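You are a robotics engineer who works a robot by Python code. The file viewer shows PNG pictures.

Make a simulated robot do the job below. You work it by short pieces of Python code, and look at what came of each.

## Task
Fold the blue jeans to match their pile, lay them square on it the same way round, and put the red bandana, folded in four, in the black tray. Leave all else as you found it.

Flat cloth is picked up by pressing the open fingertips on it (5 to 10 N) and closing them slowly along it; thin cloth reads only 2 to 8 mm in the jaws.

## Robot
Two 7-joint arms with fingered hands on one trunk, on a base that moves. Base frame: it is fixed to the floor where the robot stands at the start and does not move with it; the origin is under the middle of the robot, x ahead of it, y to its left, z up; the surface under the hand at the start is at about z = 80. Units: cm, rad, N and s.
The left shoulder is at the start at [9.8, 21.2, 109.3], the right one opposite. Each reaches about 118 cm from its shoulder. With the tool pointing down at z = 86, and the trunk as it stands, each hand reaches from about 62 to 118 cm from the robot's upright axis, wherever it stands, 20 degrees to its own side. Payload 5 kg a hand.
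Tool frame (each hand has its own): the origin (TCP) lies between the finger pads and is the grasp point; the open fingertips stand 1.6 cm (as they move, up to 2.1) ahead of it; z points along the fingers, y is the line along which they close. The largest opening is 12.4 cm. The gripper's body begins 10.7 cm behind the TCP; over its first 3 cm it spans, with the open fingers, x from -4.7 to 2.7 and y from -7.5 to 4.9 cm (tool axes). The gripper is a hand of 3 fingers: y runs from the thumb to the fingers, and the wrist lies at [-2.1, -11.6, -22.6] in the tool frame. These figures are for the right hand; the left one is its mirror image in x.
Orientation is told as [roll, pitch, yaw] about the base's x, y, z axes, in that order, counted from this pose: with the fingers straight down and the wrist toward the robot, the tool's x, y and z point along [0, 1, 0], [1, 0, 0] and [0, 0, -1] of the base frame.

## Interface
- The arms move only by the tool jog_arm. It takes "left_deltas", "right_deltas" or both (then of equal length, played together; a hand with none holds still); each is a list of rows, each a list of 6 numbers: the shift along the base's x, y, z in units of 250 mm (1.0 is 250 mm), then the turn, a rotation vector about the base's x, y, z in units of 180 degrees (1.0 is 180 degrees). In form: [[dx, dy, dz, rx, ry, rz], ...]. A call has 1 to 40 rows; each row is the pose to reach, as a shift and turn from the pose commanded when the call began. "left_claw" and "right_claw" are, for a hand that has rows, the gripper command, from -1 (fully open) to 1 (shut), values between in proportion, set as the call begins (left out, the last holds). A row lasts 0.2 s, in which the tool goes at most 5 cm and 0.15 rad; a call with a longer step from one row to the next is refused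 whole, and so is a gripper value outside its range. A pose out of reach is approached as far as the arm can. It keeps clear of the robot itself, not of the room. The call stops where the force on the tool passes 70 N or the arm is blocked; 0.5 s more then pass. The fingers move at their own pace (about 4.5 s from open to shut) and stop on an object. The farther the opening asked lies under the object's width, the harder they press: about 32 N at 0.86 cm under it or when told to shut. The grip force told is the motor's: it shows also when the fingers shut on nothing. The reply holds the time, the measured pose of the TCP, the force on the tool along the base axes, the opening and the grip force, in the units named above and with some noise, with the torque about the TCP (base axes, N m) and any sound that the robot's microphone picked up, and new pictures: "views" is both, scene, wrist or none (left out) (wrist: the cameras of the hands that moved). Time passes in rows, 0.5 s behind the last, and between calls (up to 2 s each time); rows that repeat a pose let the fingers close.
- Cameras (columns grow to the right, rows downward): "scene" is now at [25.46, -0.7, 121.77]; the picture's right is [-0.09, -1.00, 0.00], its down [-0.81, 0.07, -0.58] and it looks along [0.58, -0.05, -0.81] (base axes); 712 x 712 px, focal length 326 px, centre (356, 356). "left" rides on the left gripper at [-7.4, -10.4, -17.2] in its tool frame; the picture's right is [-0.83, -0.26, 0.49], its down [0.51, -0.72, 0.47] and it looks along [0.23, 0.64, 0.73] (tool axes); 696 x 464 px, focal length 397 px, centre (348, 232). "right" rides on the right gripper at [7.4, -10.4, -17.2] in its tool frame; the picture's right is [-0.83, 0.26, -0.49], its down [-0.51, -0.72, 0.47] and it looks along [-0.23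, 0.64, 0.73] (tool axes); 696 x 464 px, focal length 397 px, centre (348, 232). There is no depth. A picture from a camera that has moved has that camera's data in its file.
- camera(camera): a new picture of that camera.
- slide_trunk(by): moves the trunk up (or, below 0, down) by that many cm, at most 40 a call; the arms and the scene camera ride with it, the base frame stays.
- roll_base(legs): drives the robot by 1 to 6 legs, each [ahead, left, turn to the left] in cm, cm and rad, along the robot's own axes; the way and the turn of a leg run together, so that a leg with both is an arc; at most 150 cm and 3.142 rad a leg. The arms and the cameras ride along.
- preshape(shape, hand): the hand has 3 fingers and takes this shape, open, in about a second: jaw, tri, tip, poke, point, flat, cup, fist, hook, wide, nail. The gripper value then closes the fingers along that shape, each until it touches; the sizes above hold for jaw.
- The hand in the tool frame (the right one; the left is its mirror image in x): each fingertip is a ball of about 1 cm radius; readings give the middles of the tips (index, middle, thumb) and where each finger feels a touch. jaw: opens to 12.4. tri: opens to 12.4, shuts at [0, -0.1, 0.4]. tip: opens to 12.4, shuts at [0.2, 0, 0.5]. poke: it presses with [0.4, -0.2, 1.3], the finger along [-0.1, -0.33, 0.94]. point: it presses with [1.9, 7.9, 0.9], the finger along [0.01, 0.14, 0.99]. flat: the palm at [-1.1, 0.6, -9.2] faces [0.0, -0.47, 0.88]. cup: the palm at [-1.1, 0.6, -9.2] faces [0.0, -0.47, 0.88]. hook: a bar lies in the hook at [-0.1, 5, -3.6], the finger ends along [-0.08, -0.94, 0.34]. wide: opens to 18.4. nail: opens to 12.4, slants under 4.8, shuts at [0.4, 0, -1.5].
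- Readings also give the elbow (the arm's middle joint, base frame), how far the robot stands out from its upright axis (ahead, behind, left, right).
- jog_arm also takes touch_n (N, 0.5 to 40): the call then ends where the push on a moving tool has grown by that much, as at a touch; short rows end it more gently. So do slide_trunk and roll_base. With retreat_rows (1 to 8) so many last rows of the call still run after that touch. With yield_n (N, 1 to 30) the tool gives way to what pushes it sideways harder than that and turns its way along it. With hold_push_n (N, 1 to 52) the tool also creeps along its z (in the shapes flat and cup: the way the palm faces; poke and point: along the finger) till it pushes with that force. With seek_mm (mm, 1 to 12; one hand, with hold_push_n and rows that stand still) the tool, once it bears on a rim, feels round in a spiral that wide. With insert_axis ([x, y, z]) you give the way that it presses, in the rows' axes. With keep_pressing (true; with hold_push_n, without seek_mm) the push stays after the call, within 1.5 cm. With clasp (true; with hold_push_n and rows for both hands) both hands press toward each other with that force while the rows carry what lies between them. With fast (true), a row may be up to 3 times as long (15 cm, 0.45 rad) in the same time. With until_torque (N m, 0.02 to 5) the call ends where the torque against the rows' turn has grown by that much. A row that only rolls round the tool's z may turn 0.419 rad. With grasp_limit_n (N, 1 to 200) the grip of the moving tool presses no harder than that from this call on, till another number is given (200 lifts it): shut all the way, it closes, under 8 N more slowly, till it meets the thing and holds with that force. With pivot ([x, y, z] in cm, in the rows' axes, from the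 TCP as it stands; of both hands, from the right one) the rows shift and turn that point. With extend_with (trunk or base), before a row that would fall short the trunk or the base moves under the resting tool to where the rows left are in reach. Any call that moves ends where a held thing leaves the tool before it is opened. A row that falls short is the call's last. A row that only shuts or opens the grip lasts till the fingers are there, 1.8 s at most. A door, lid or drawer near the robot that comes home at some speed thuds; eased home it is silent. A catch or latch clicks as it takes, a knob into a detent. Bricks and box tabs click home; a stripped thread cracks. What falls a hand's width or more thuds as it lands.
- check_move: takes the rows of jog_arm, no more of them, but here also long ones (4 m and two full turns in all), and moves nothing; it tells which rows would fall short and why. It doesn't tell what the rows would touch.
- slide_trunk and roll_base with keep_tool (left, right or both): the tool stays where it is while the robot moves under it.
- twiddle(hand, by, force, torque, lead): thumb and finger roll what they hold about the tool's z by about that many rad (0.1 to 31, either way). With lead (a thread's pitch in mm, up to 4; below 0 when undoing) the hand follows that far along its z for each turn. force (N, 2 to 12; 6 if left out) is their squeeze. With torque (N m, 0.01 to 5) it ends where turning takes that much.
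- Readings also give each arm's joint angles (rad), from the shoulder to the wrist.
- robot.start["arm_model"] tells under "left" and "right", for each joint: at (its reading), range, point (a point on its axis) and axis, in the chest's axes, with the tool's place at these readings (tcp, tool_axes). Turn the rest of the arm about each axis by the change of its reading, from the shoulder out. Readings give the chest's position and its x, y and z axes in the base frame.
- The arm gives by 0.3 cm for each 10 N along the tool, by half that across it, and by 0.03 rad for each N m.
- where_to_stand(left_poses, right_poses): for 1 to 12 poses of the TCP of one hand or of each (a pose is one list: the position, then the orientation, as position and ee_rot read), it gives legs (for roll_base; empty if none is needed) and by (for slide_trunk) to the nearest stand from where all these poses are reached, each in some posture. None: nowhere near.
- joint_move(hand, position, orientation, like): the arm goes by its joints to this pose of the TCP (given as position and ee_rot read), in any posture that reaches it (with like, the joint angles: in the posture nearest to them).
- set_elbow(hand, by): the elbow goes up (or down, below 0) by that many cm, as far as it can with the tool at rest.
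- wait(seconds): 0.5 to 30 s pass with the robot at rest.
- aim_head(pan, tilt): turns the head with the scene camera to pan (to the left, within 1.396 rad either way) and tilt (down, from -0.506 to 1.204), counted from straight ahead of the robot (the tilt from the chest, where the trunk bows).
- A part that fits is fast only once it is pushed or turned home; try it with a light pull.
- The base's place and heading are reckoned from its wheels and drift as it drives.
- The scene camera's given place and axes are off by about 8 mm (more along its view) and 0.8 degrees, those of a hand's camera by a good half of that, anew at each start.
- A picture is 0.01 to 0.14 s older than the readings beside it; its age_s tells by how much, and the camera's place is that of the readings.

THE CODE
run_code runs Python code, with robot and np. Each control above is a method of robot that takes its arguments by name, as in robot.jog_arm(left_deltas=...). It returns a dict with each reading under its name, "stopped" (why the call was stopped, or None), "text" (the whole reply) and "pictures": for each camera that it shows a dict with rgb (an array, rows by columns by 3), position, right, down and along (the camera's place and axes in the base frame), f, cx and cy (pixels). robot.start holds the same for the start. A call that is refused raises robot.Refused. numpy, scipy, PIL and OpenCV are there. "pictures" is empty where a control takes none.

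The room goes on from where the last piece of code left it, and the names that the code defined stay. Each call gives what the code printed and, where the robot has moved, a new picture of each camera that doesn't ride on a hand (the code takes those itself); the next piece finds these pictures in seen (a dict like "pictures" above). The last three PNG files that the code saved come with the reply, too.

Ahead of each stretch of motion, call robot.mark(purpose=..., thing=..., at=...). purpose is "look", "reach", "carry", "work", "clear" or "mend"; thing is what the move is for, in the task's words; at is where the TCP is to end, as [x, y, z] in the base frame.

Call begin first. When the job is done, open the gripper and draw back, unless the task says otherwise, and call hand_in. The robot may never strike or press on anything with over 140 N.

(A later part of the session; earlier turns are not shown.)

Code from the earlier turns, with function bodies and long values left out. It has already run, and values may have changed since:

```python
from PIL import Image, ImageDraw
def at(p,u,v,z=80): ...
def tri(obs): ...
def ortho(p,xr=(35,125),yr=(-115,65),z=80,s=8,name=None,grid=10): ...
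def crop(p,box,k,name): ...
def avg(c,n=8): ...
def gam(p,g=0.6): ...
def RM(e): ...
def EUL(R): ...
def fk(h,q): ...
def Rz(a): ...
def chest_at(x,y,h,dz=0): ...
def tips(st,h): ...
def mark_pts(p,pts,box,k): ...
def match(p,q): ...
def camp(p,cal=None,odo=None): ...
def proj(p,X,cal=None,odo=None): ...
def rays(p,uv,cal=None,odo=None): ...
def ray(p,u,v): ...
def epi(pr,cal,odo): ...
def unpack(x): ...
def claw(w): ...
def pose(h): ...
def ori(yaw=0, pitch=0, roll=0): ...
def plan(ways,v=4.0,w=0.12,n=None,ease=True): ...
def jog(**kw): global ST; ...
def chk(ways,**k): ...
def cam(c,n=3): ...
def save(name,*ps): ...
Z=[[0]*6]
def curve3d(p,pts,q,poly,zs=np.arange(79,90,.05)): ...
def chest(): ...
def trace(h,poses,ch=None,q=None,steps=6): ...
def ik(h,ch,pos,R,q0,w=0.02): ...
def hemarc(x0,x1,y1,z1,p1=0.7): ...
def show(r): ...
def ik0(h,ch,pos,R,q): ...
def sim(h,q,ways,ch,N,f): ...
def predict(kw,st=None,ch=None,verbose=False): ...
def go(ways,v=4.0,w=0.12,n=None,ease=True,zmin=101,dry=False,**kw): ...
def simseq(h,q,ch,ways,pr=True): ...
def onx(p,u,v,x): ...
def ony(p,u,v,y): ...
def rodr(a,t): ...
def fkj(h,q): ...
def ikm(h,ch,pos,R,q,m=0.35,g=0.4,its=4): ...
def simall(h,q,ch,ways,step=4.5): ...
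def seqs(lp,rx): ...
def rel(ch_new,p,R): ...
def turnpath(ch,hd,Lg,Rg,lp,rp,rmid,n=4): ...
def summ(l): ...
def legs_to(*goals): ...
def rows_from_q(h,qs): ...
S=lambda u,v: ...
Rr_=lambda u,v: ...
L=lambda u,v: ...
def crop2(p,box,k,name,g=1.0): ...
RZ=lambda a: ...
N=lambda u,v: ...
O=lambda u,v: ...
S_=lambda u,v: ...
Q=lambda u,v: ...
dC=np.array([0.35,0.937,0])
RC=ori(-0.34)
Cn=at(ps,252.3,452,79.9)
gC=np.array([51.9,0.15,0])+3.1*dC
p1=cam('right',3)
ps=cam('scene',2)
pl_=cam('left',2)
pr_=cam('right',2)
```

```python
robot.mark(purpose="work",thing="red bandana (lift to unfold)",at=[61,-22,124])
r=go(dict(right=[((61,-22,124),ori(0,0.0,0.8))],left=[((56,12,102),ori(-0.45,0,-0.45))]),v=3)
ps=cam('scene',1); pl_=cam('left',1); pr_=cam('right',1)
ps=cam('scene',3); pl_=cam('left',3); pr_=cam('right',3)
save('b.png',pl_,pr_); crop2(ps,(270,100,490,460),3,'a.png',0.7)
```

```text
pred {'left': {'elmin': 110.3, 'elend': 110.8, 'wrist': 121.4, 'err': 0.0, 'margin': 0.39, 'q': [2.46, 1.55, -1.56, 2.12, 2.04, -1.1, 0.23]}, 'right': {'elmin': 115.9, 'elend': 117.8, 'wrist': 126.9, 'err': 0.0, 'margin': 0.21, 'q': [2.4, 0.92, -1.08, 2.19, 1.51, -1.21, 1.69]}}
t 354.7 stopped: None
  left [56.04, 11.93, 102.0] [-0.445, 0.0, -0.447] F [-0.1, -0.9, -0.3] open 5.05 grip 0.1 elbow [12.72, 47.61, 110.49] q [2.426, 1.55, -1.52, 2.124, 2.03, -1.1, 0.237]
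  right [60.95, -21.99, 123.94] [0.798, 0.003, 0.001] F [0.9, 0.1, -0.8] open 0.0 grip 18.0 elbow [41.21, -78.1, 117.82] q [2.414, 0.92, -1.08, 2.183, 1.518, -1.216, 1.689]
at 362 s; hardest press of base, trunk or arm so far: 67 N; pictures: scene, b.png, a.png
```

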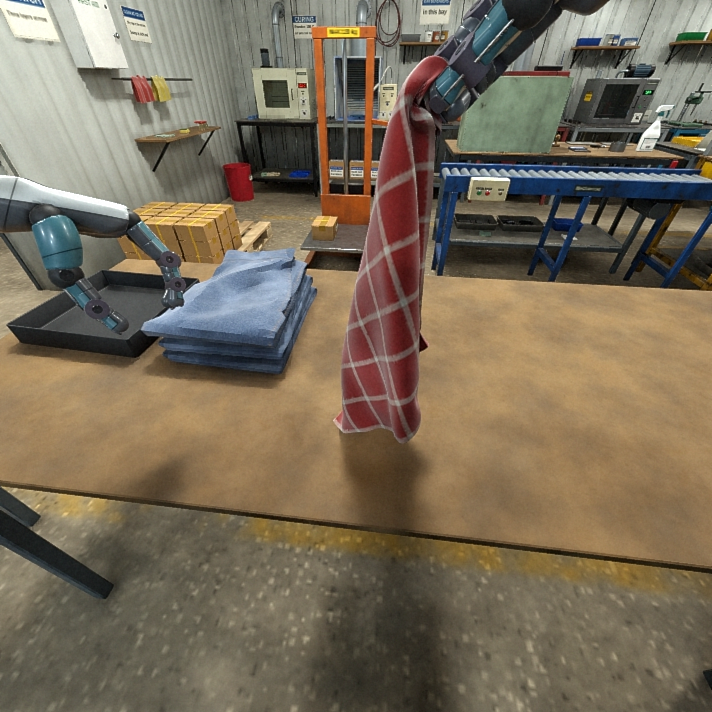

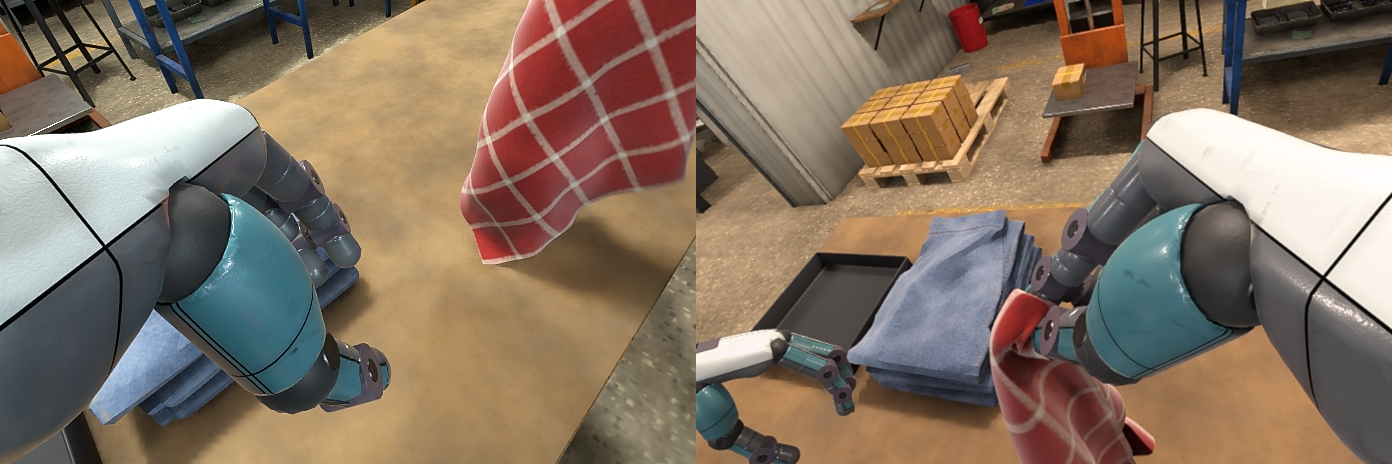

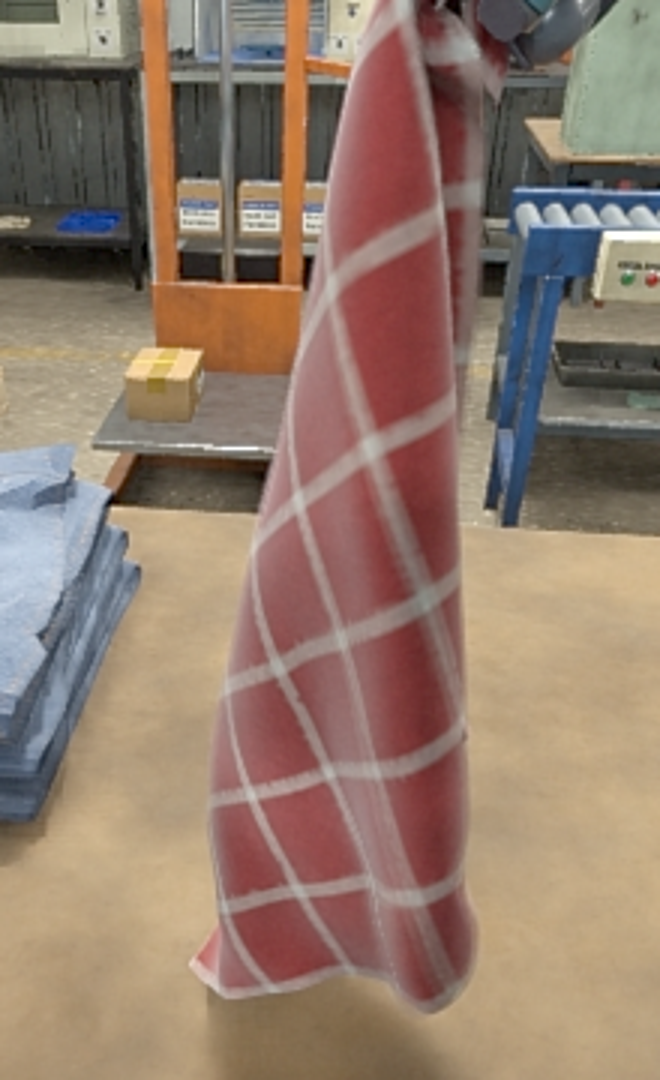

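```python
print("B'",tri([(ps,427,348),(pr_,459,450)]),'A',tri([(ps,334,421),(pl_,483,263)]))
robot.mark(purpose="work",thing="red bandana (turn its neighbour corner to the left hand)",at=[64,-24,127])
r=go(dict(right=[((62,-23,126.5),ori(0.8,-0.2,0.45)),((64,-24,127),ori(1.75,-0.45,0.0))]),w=0.11)
ps=cam('scene',1); pl_=cam('left',1); pr_=cam('right',1)
ps=cam('scene',3); pl_=cam('left',3); pr_=cam('right',3)
save('b.png',pl_,pr_); crop2(ps,(270,60,490,460),2.7,'a.png',0.7)
```

```text
B' (array([ 63.56, -24.56,  94.9 ]), [array([0.1, 0. ]), array([-0.2, -0.1])]) A (array([ 60.16, -11.04,  79.75]), [array([ 0.4, -0.6]), array([0.3, 1. ])])
pred {'right': {'elmin': 110.3, 'elend': 110.3, 'wrist': 138.3, 'err': 0.0, 'margin': 0.34, 'q': [2.15, 0.63, -0.74, 1.64, 2.23, -1.44, -0.48]}}
t 367.0 stopped: None
  left [56.04, 11.95, 102.02] [-0.445, -0.002, -0.447] F [-0.5, -0.8, -0.1] open 5.05 grip 0.0 elbow [12.79, 47.62, 110.3] q [2.431, 1.55, -1.515, 2.122, 2.032, -1.105, 0.239]
  right [63.99, -24.03, 127.08] [0.005, -0.454, 1.745] F [0.4, 0.1, -0.8] open 0.0 grip 18.3 elbow [51.01, -67.71, 110.1] q [2.159, 0.623, -0.735, 1.635, 2.229, -1.442, -0.471]
at 372 s; hardest press of base, trunk or arm so far: 67 N; pictures: scene, b.png, a.png
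```

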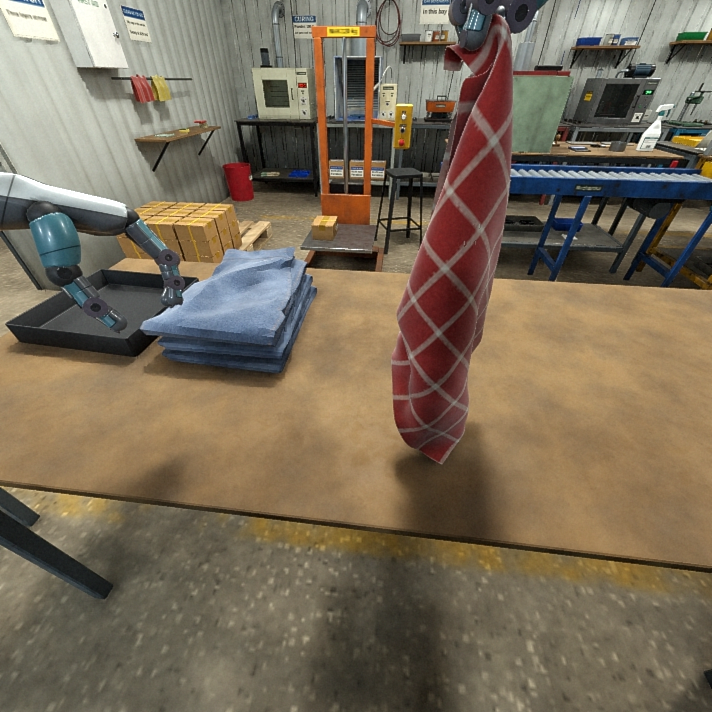

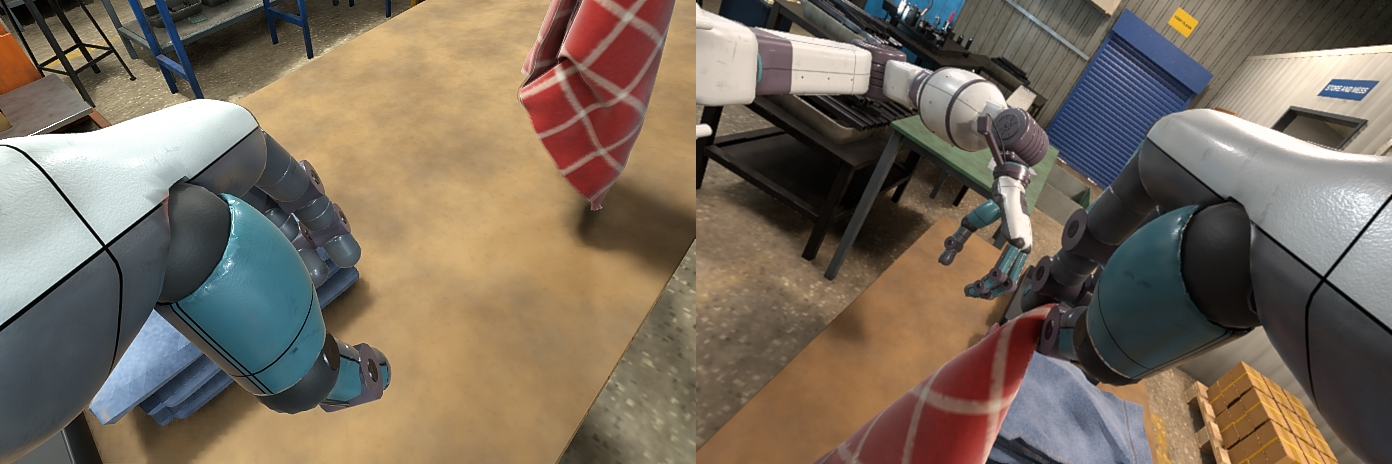

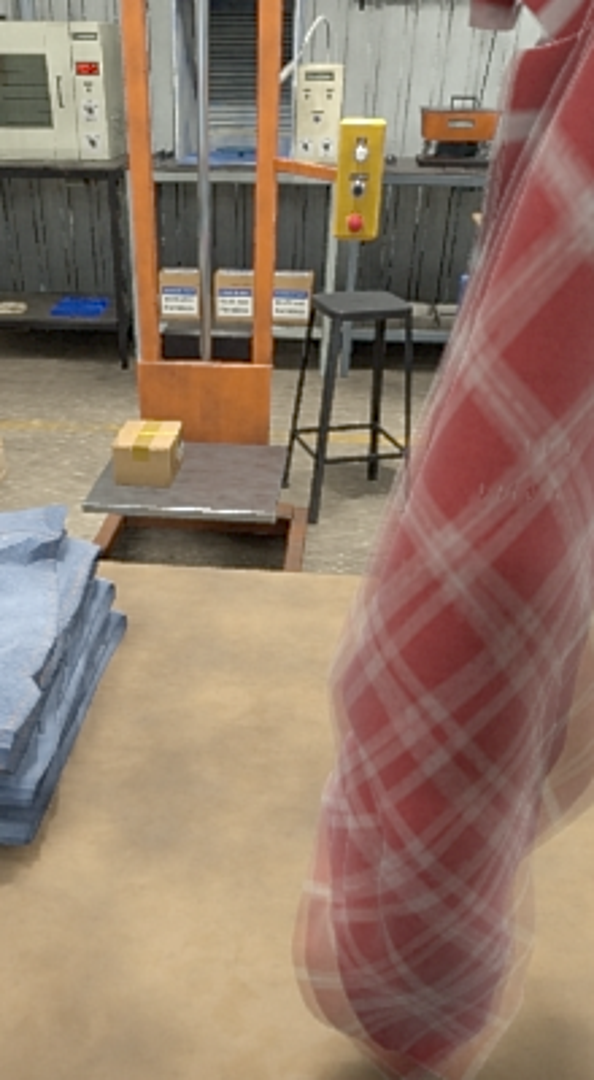

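```python
a=[cam('left',1) for i in range(3)]
ps=cam('scene',1)
ims=[Image.fromarray(p['rgb']).crop((480,0,696,230)).resize((540,575),Image.BICUBIC) for p in a]
Image.fromarray(np.hstack([np.array(i) for i in ims])).save('b.png'); crop2(ps,(350,0,560,480),2.3,'a.png',0.7)
```

```text
at 372 s; hardest press of base, trunk or arm so far: 67 N; pictures: b.png, a.png
```

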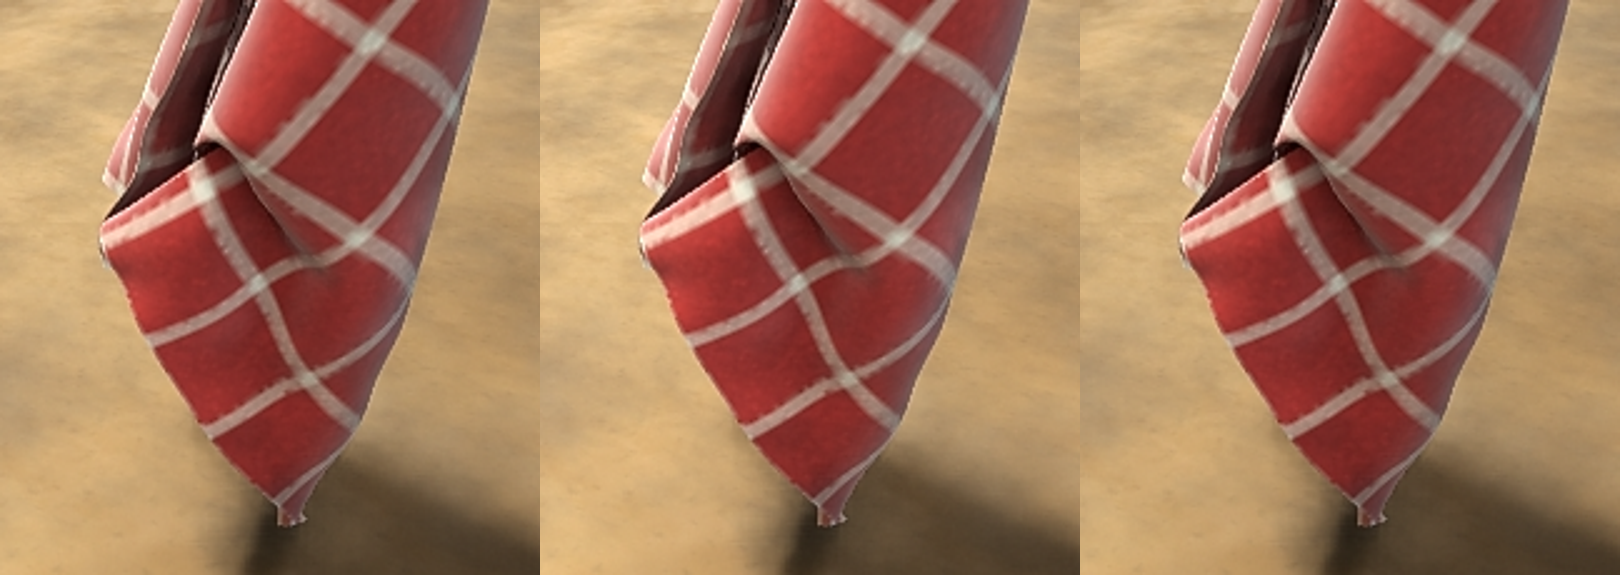

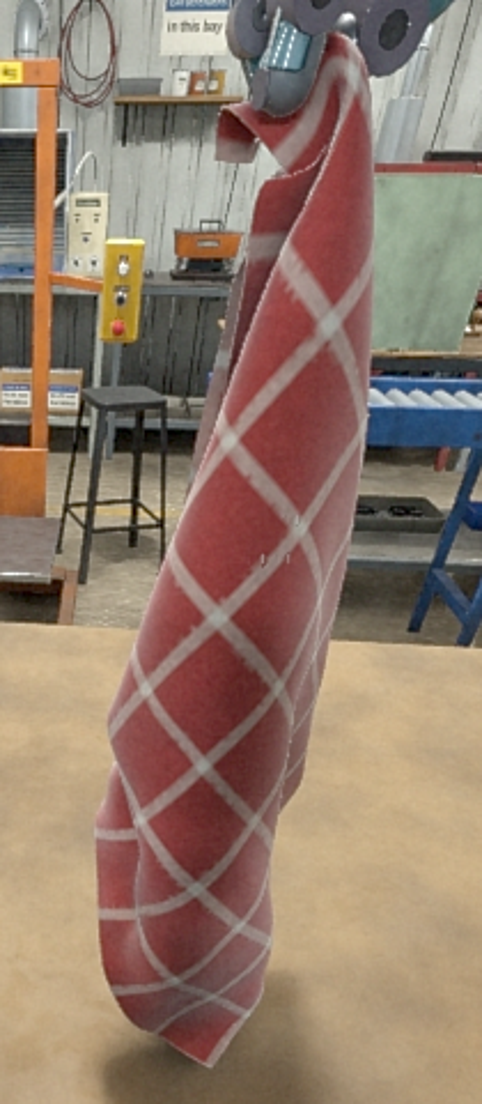

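```python
r=go(dict(right=[((65,-25,126.5),ori(2.9,-0.1,0.0))]),w=0.09)
ps=cam('scene',1); pl_=cam('left',1)
```

```text
pred {'right': {'elmin': 110.2, 'elend': 129.9, 'wrist': 142.4, 'err': 6.3, 'margin': 0.02, 'q': [2.66, 0.37, -1.48, 1.16, 2.72, -1.99, -1.59]}}
Traceback (most recent call last):
  File "code126", line 2, in <module>
    r=go(dict(right=[((65,-25,126.5),ori(2.9,-0.1,0.0))]),w=0.09)
  File "code51", line 16, in go
    if not t.startswith('every row'): raise RuntimeError(t)
                                      ^^^^^^^^^^^^^^^^^^^^^
RuntimeError: right hand would fall short: row 17, 18 (row 17: joint 5, 6 at its end (1 is at the shoulder); short by 0.3 cm and 0.087 rad; the last pose is in reach with the trunk moved by 5.0 cm; with extend_with the robot looks for a place from which the rows are in reach)
right fingertips at the last pose, as now bent (base frame): [[64.3, -25.9, 126.0], [65.3, -23.5, 126.0], [65.9, -25.0, 126.1]]
at 372 s; hardest press of base, trunk or arm so far: 67 N; pictures: scene
```

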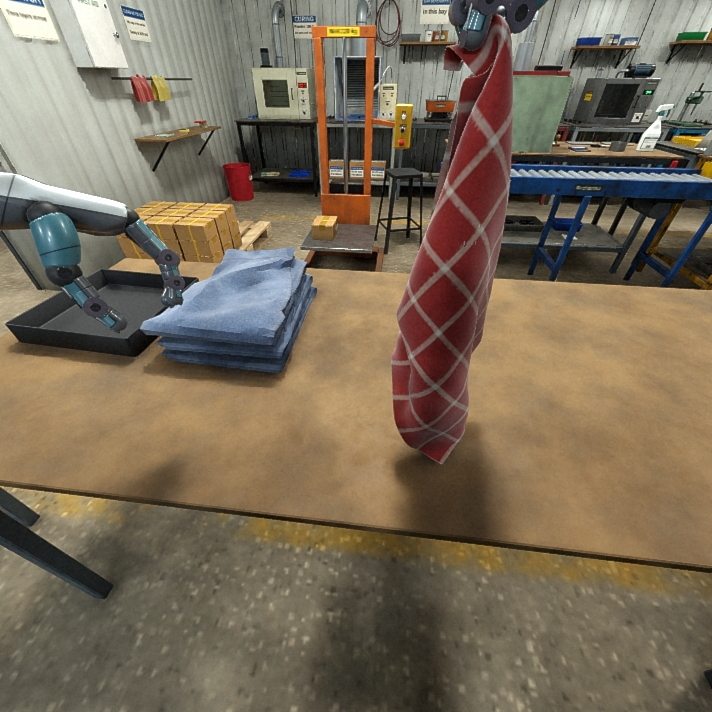

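```python
ps=cam('scene',2); pl_=cam('left',2); pr_=cam('right',2)
save('c.png',pl_,pr_); crop2(pl_,(460,0,696,260),3.6,'b.png',0.7); crop2(ps,(350,0,560,480),2.3,'a.png',0.7)
```

```text
at 372 s; hardest press of base, trunk or arm so far: 67 N; pictures: c.png, b.png, a.png
```

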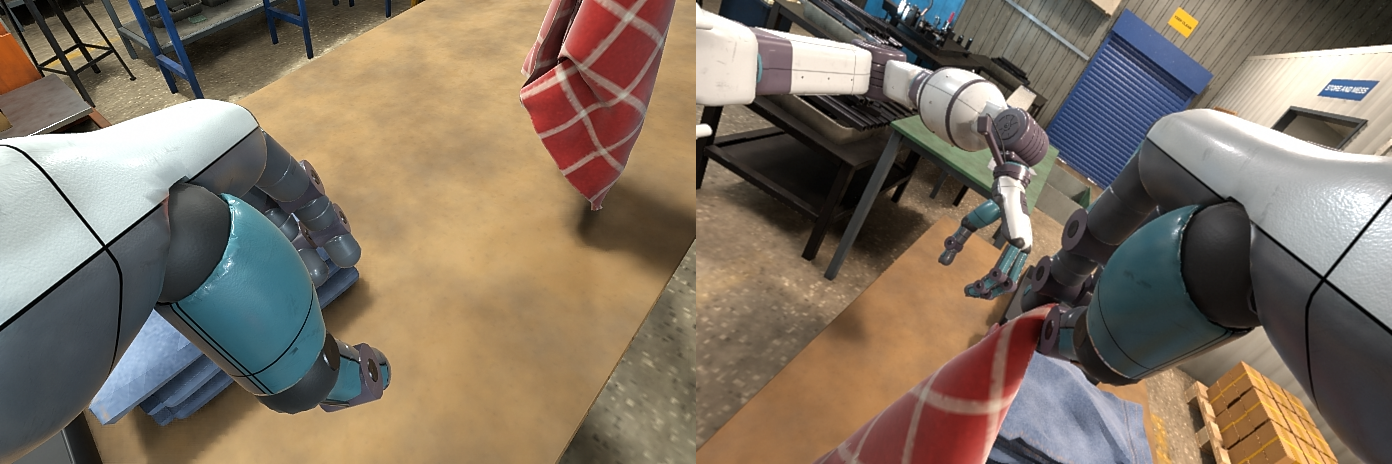

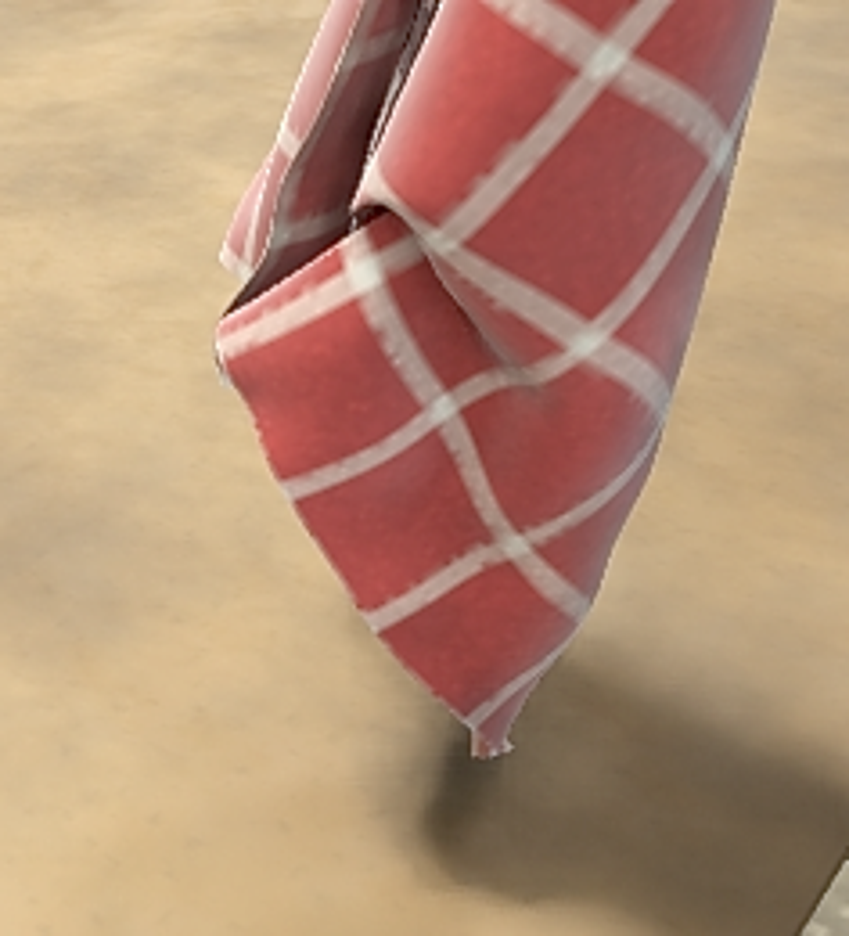

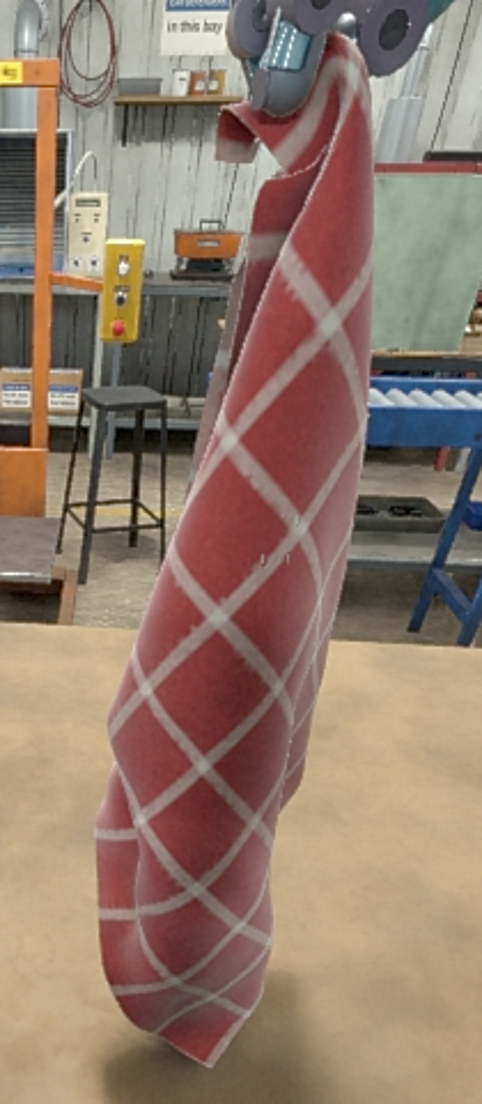

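```python
for yaw in (2.6,2.9):
  for pi_,ro in ((0.2,0),(0.4,0),(0.0,-0.4),(0.2,-0.5),(0.3,-0.9),(0,-0.9)):
    pl=plan(dict(right=[((63,-25,126.5),ori(yaw,pi_,ro))]),4,0.1,None,True)
    print(yaw,pi_,ro,predict(pl)['right'])
```

```text
2.6 0.2 0 {'elmin': 110.4, 'elend': 130.2, 'wrist': 142.6, 'err': 0.0, 'margin': 0.05, 'q': [2.68, 0.47, -1.37, 1.41, 2.45, -1.95, -1.3]}
2.6 0.4 0 {'elmin': 110.5, 'elend': 132.8, 'wrist': 142.6, 'err': 0.0, 'margin': 0.08, 'q': [2.75, 0.47, -1.42, 1.49, 2.33, -1.92, -1.31]}
2.6 0.0 -0.4 {'elmin': 110.2, 'elend': 117.9, 'wrist': 142.4, 'err': 0.0, 'margin': 0.2, 'q': [2.36, 0.55, -0.91, 1.54, 2.35, -1.8, -1.31]}
2.6 0.2 -0.5 {'elmin': 110.2, 'elend': 119.1, 'wrist': 142.5, 'err': 0.0, 'margin': 0.24, 'q': [2.39, 0.59, -0.92, 1.65, 2.23, -1.76, -1.4]}
2.6 0.3 -0.9 {'elmin': 108.9, 'elend': 108.9, 'wrist': 142.4, 'err': 0.0, 'margin': 0.35, 'q': [2.12, 0.59, -0.57, 1.84, 2.03, -1.66, -1.56]}
2.6 0 -0.9 {'elmin': 105.5, 'elend': 105.5, 'wrist': 142.2, 'err': 0.0, 'margin': 0.42, 'q': [2.03, 0.57, -0.51, 1.78, 2.16, -1.59, -1.46]}
2.9 0.2 0 {'elmin': 110.3, 'elend': 133.3, 'wrist': 142.5, 'err': 1.1, 'margin': 0.02, 'q': [2.76, 0.44, -1.51, 1.39, 2.53, -1.99, -1.63]}
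2.9 0.4 0 {'elmin': 110.4, 'elend': 133.9, 'wrist': 142.6, 'err': 0.0, 'margin': 0.04, 'q': [2.78, 0.46, -1.47, 1.5, 2.36, -1.97, -1.61]}
2.9 0.0 -0.4 {'elmin': 110.1, 'elend': 121.5, 'wrist': 142.4, 'err': 0.0, 'margin': 0.09, 'q': [2.45, 0.53, -1.08, 1.43, 2.53, -1.91, -1.61]}
2.9 0.2 -0.5 {'elmin': 110.2, 'elend': 121.8, 'wrist': 142.4, 'err': 0.0, 'margin': 0.17, 'q': [2.47, 0.58, -1.06, 1.56, 2.4, -1.83, -1.72]}
2.9 0.3 -0.9 {'elmin': 108.8, 'elend': 110.4, 'wrist': 142.3, 'err': 0.0, 'margin': 0.27, 'q': [2.16, 0.59, -0.66, 1.71, 2.24, -1.72, -1.86]}
2.9 0 -0.9 {'elmin': 106.0, 'elend': 106.8, 'wrist': 142.0, 'err': 0.0, 'margin': 0.27, 'q': [2.07, 0.52, -0.57, 1.62, 2.35, -1.74, -1.69]}
at 372 s; hardest press of base, trunk or arm so far: 67 N; pictures: none, as the robot has not moved
```

```python
r=go(dict(right=[((63,-25,128),ori(2.85,0.1,-0.75))]),w=0.09)
ps=cam('scene',1); pl_=cam('left',1)
```

```text
pred {'right': {'elmin': 109.8, 'elend': 113.7, 'wrist': 142.3, 'err': 0.0, 'margin': 0.24, 'q': [2.25, 0.57, -0.75, 1.59, 2.35, -1.76, -1.67]}}
t 376.1 stopped: None
  left [56.04, 11.94, 102.0] [-0.445, 0.0, -0.447] F [-0.8, -0.1, 0.1] open 5.05 grip 0.0 elbow [12.69, 47.59, 110.49] q [2.428, 1.55, -1.518, 2.122, 2.03, -1.101, 0.237]
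  right [63.0, -24.97, 127.94] [-0.75, 0.105, 2.852] F [0.3, -0.1, -0.9] open 0.0 grip 17.8 elbow [53.8, -62.5, 111.12] q [2.171, 0.492, -0.611, 1.599, 2.269, -1.836, -1.6]
at 378 s; hardest press of base, trunk or arm so far: 67 N; pictures: scene
```

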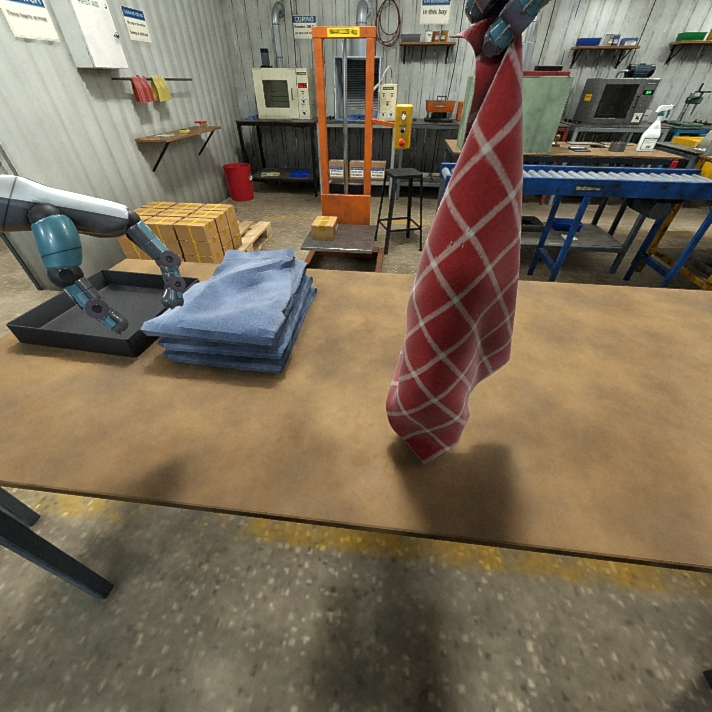

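```python
ps=cam('scene',2); pl_=cam('left',2); pr_=cam('right',2)
save('c.png',pl_,pr_); crop2(pl_,(460,0,696,260),3.6,'b.png',0.7); crop2(ps,(350,0,560,480),2.3,'a.png',0.7)
```

```text
at 379 s; hardest press of base, trunk or arm so far: 67 N; pictures: c.png, b.png, a.png
```

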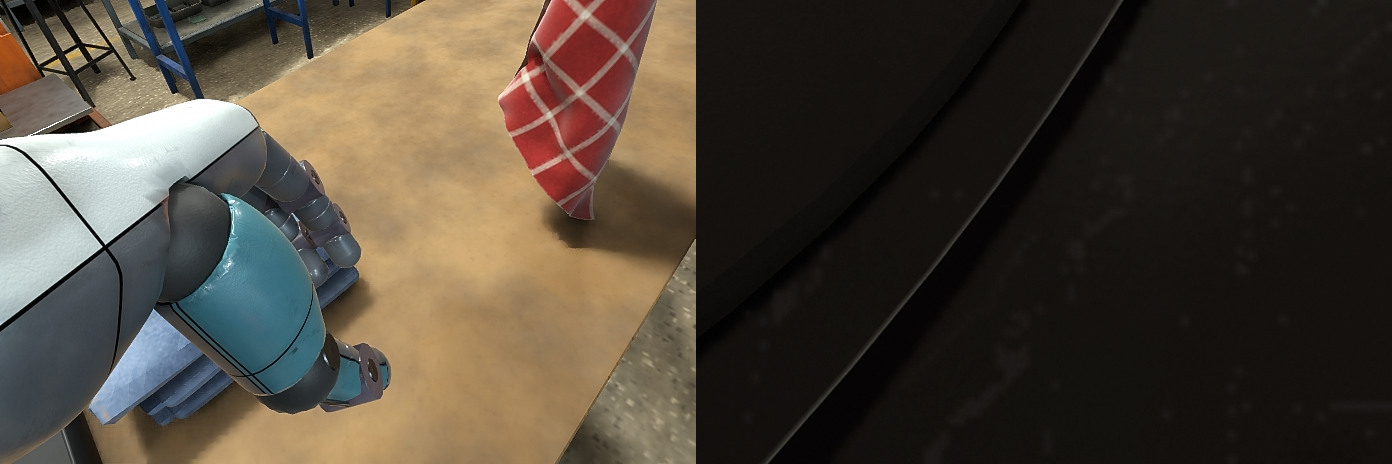

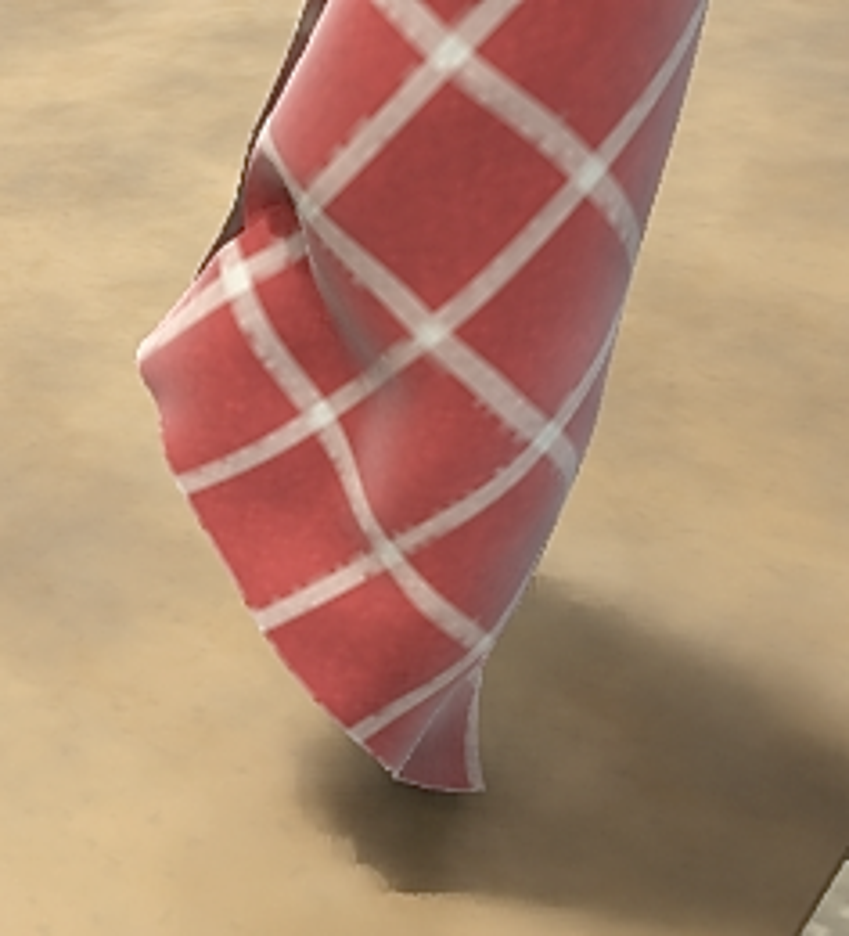

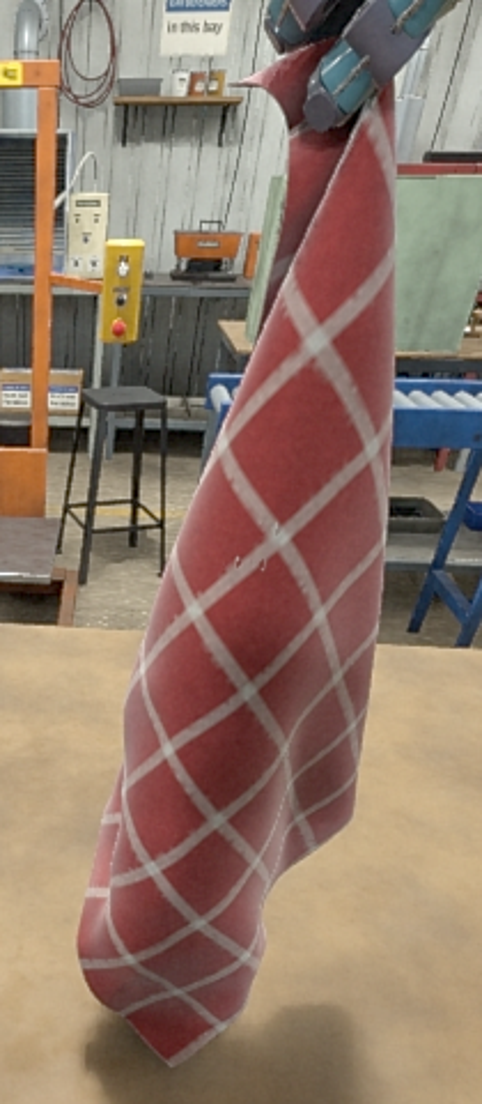

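```python
robot.mark(purpose="reach",thing="red bandana (neighbour corner)",at=[78,-12,103])
r=go(dict(left=[((68,3,104),ori(-0.8,0,-0.6)),((78,-12,103),ori(-1.2,0,-0.8))]),left_claw=claw(4))
ps=cam('scene',2); pl_=cam('left',3)
save('c.png',pl_)
```

```text
pred {'left': {'elmin': 110.9, 'elend': 111.8, 'wrist': 117.2, 'err': 0.0, 'margin': 0.33, 'q': [2.25, 0.59, -1.48, 1.13, 2.53, -1.53, -0.35]}}
t 381.6 stopped: None
  left [78.03, -12.03, 102.98] [-0.805, 0.0, -1.201] F [-0.7, 0.0, -0.6] open 4.09 grip 0.0 elbow [50.63, 24.02, 111.2] q [2.227, 0.583, -1.452, 1.127, 2.508, -1.538, -0.34]
  right [63.02, -24.99, 127.93] [-0.749, 0.104, 2.85] F [0.6, -0.3, -0.8] open 0.0 grip 17.9 elbow [53.69, -62.5, 111.19] q [2.168, 0.494, -0.611, 1.6, 2.267, -1.834, -1.6]
at 382 s; hardest press of base, trunk or arm so far: 67 N; pictures: scene, c.png
```

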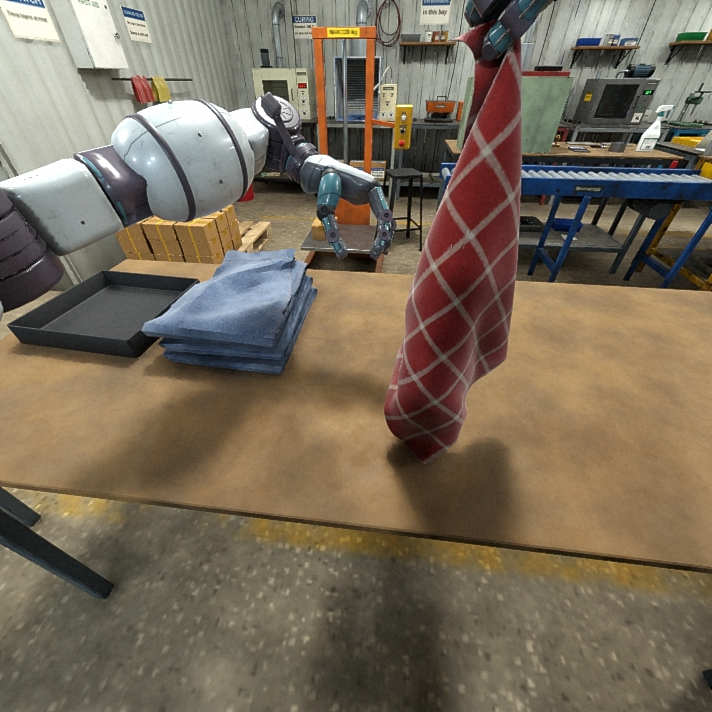

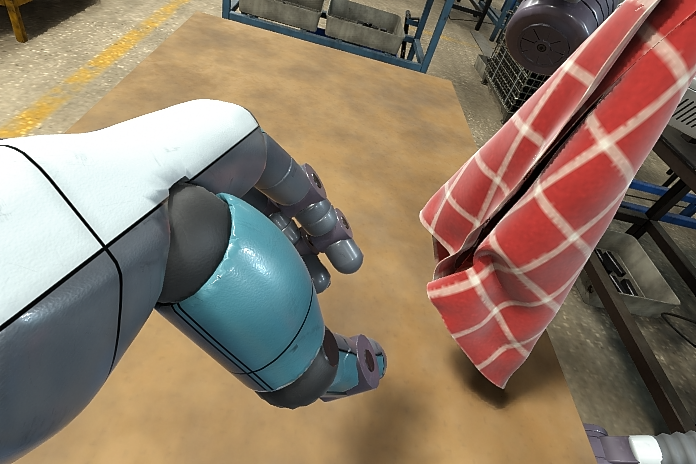

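```python
pl_=cam('left',1); L_a=pl_
crop2(pl_,(400,130,580,330),5.5,'a.png',0.6); crop2(pl_,(480,0,696,220),4.5,'b.png',0.6)
```

```text
at 382 s; hardest press of base, trunk or arm so far: 67 N; pictures: a.png, b.png
```

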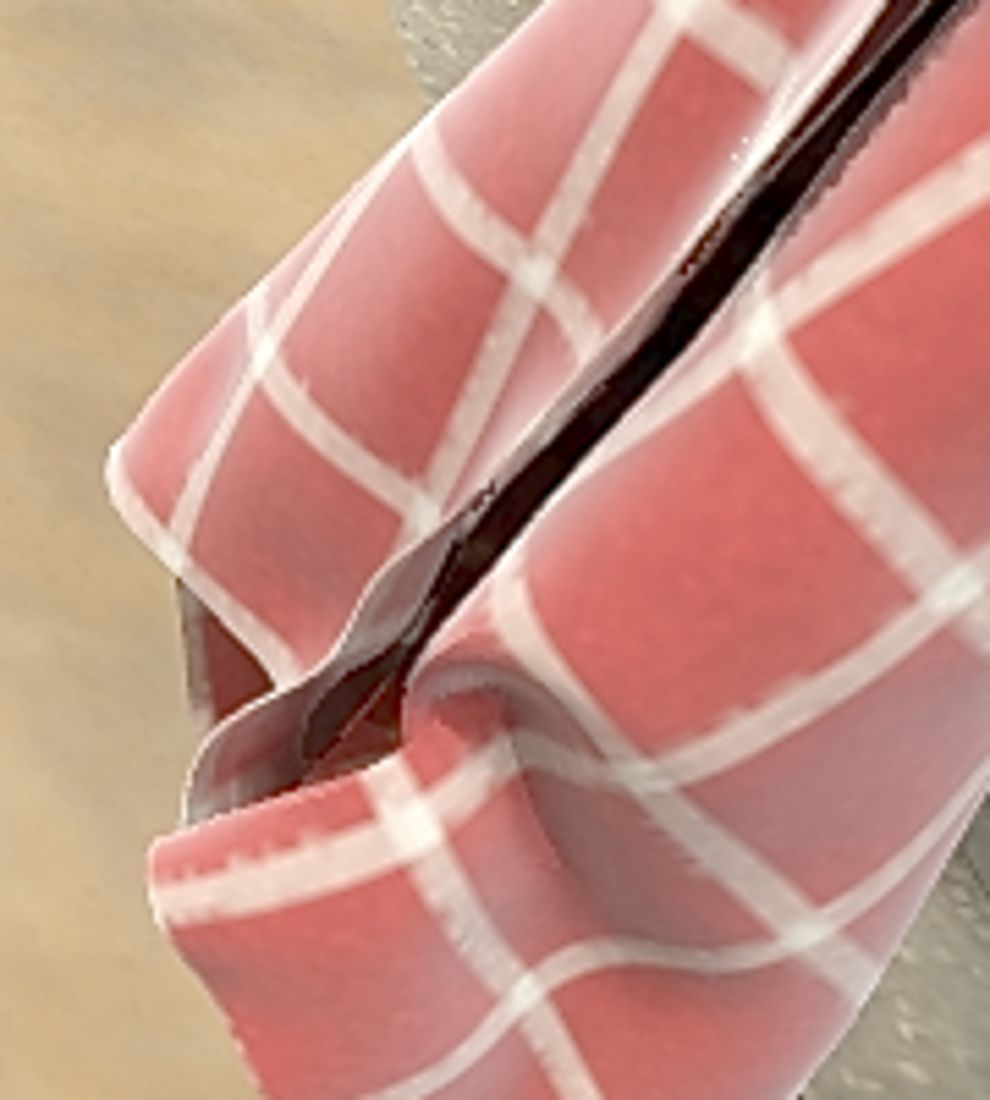

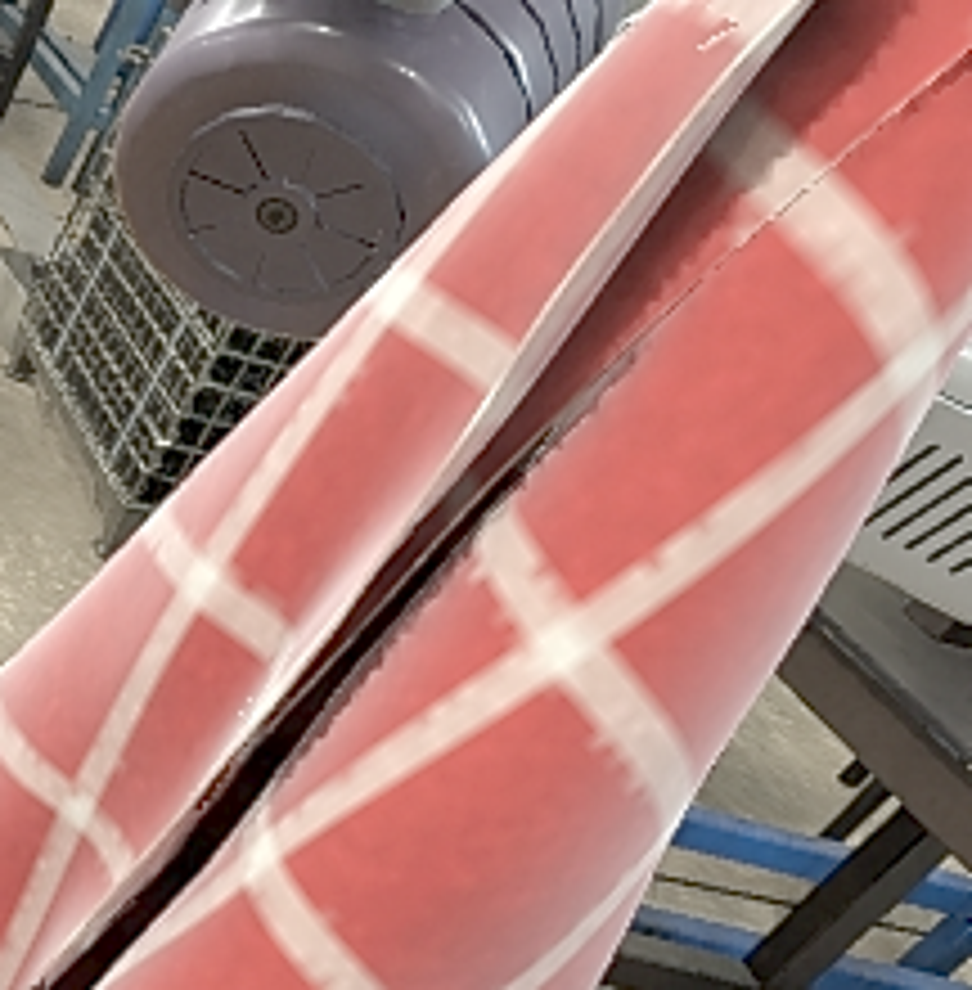

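```python
ps=cam('scene',2); pl_=cam('left',2)
crop2(pl_,(400,240,580,410),5.5,'a.png',0.7); crop2(ps,(370,320,490,475),6.5,'b.png',0.7)
```

```text
at 382 s; hardest press of base, trunk or arm so far: 67 N; pictures: a.png, b.png
```

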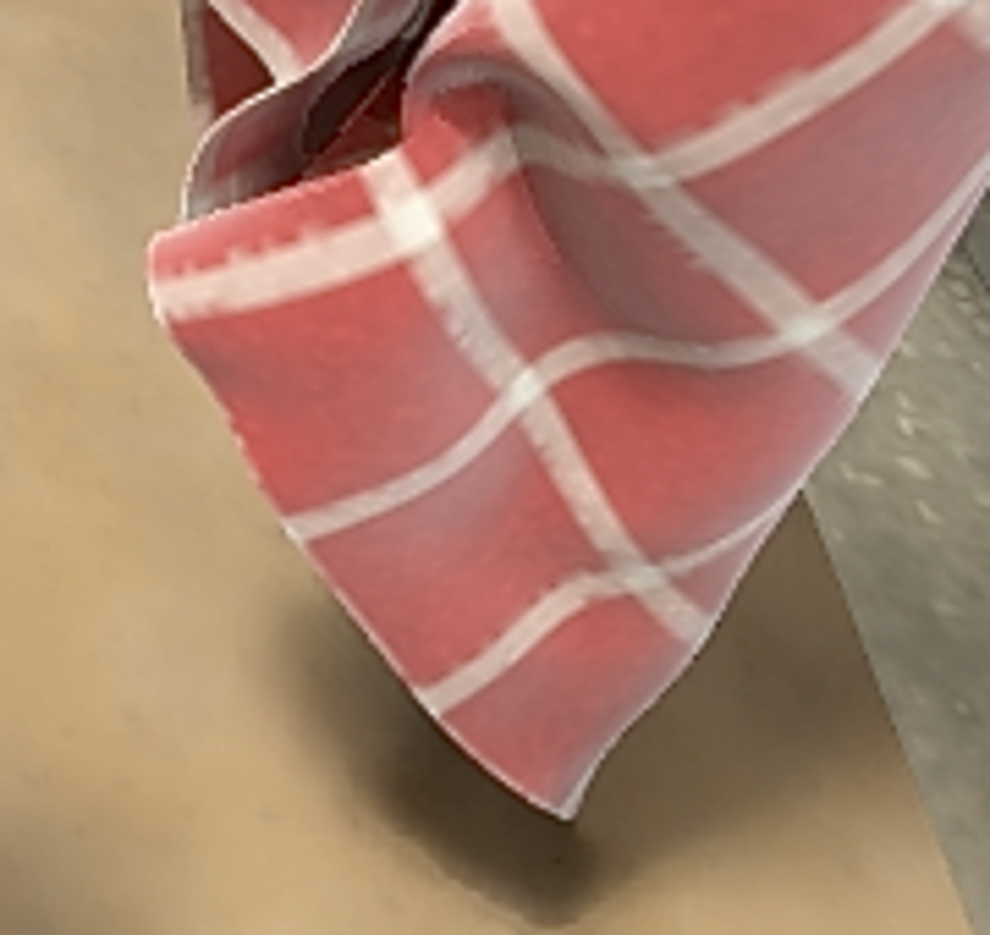

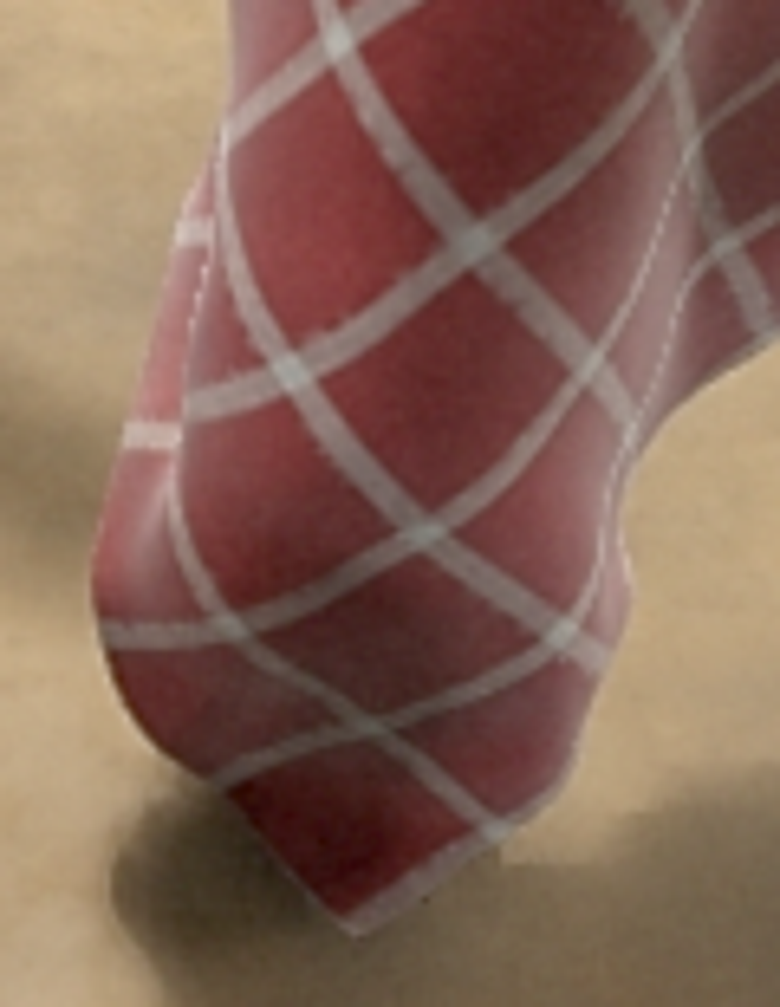

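```python
Lc=lambda u,v:(pl_,400+u/5.5,240+v/5.5); Sc=lambda u,v:(ps,370+u/6.5,320+v/6.5)
E={}
for n,o in [('e10',[Lc(428,700),Sc(100,635)]),('e15',[Lc(292,530),Sc(125,437)]),('e20',[Lc(158,300),Sc(180,232)]),('x10',[Lc(642,578),Sc(230,627)]),('x15b',[Lc(803,330),Sc(290,372)])]:
    X,res=tri(o); E[n]=X; print(n,X.round(1),[r_.tolist() for r_ in res])
print('A',at(*Sc(355,938),81.5))
```

```text
e10 [ 59.3 -20.8  84.4] [[4.3, 12.3], [7.5, -3.2]]
e15 [ 63.4 -21.2  87.6] [[5.3, 17.5], [9.8, -5.0]]
e20 [ 67.5 -22.1  91.4] [[5.5, 22.1], [11.2, -7.2]]
x10 [ 56.6 -23.   88. ] [[1.6, 4.9], [3.3, -1.4]]
x15b [ 57.6 -23.5  95. ] [[1.8, 6.3], [4.0, -2.2]]
A [ 53.29 -26.2   81.5 ]
at 382 s; hardest press of base, trunk or arm so far: 67 N; pictures: none, as the robot has not moved
```

```python
L_b=pl_
robot.mark(purpose="reach",thing="red bandana (free edge)",at=[75,-21,96])
r=go(dict(left=[((75,-21,96),ori(-1.4,0,-0.9))]),v=2.5,left_claw=claw(5))
ps=cam('scene',2); pl_=cam('left',2); L_c=pl_
save('c.png',pl_)
```

```text
pred {'left': {'elmin': 106.6, 'elend': 106.6, 'wrist': 108.3, 'err': 0.0, 'margin': 0.34, 'q': [2.12, 0.42, -1.45, 1.07, 2.52, -1.6, -0.41]}}
t 383.6 stopped: None
  left [75.01, -20.93, 96.0] [-0.899, 0.0, -1.398] F [-0.3, -0.3, -0.1] open 4.99 grip 0.0 elbow [54.0, 16.8, 105.69] q [2.105, 0.415, -1.405, 1.079, 2.487, -1.607, -0.386]
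  right [63.02, -24.95, 127.94] [-0.75, 0.105, 2.85] F [0.5, 0.0, -0.8] open 0.0 grip 18.0 elbow [53.8, -62.5, 111.1] q [2.171, 0.492, -0.611, 1.599, 2.269, -1.836, -1.599]
at 384 s; hardest press of base, trunk or arm so far: 67 N; pictures: scene, c.png
```

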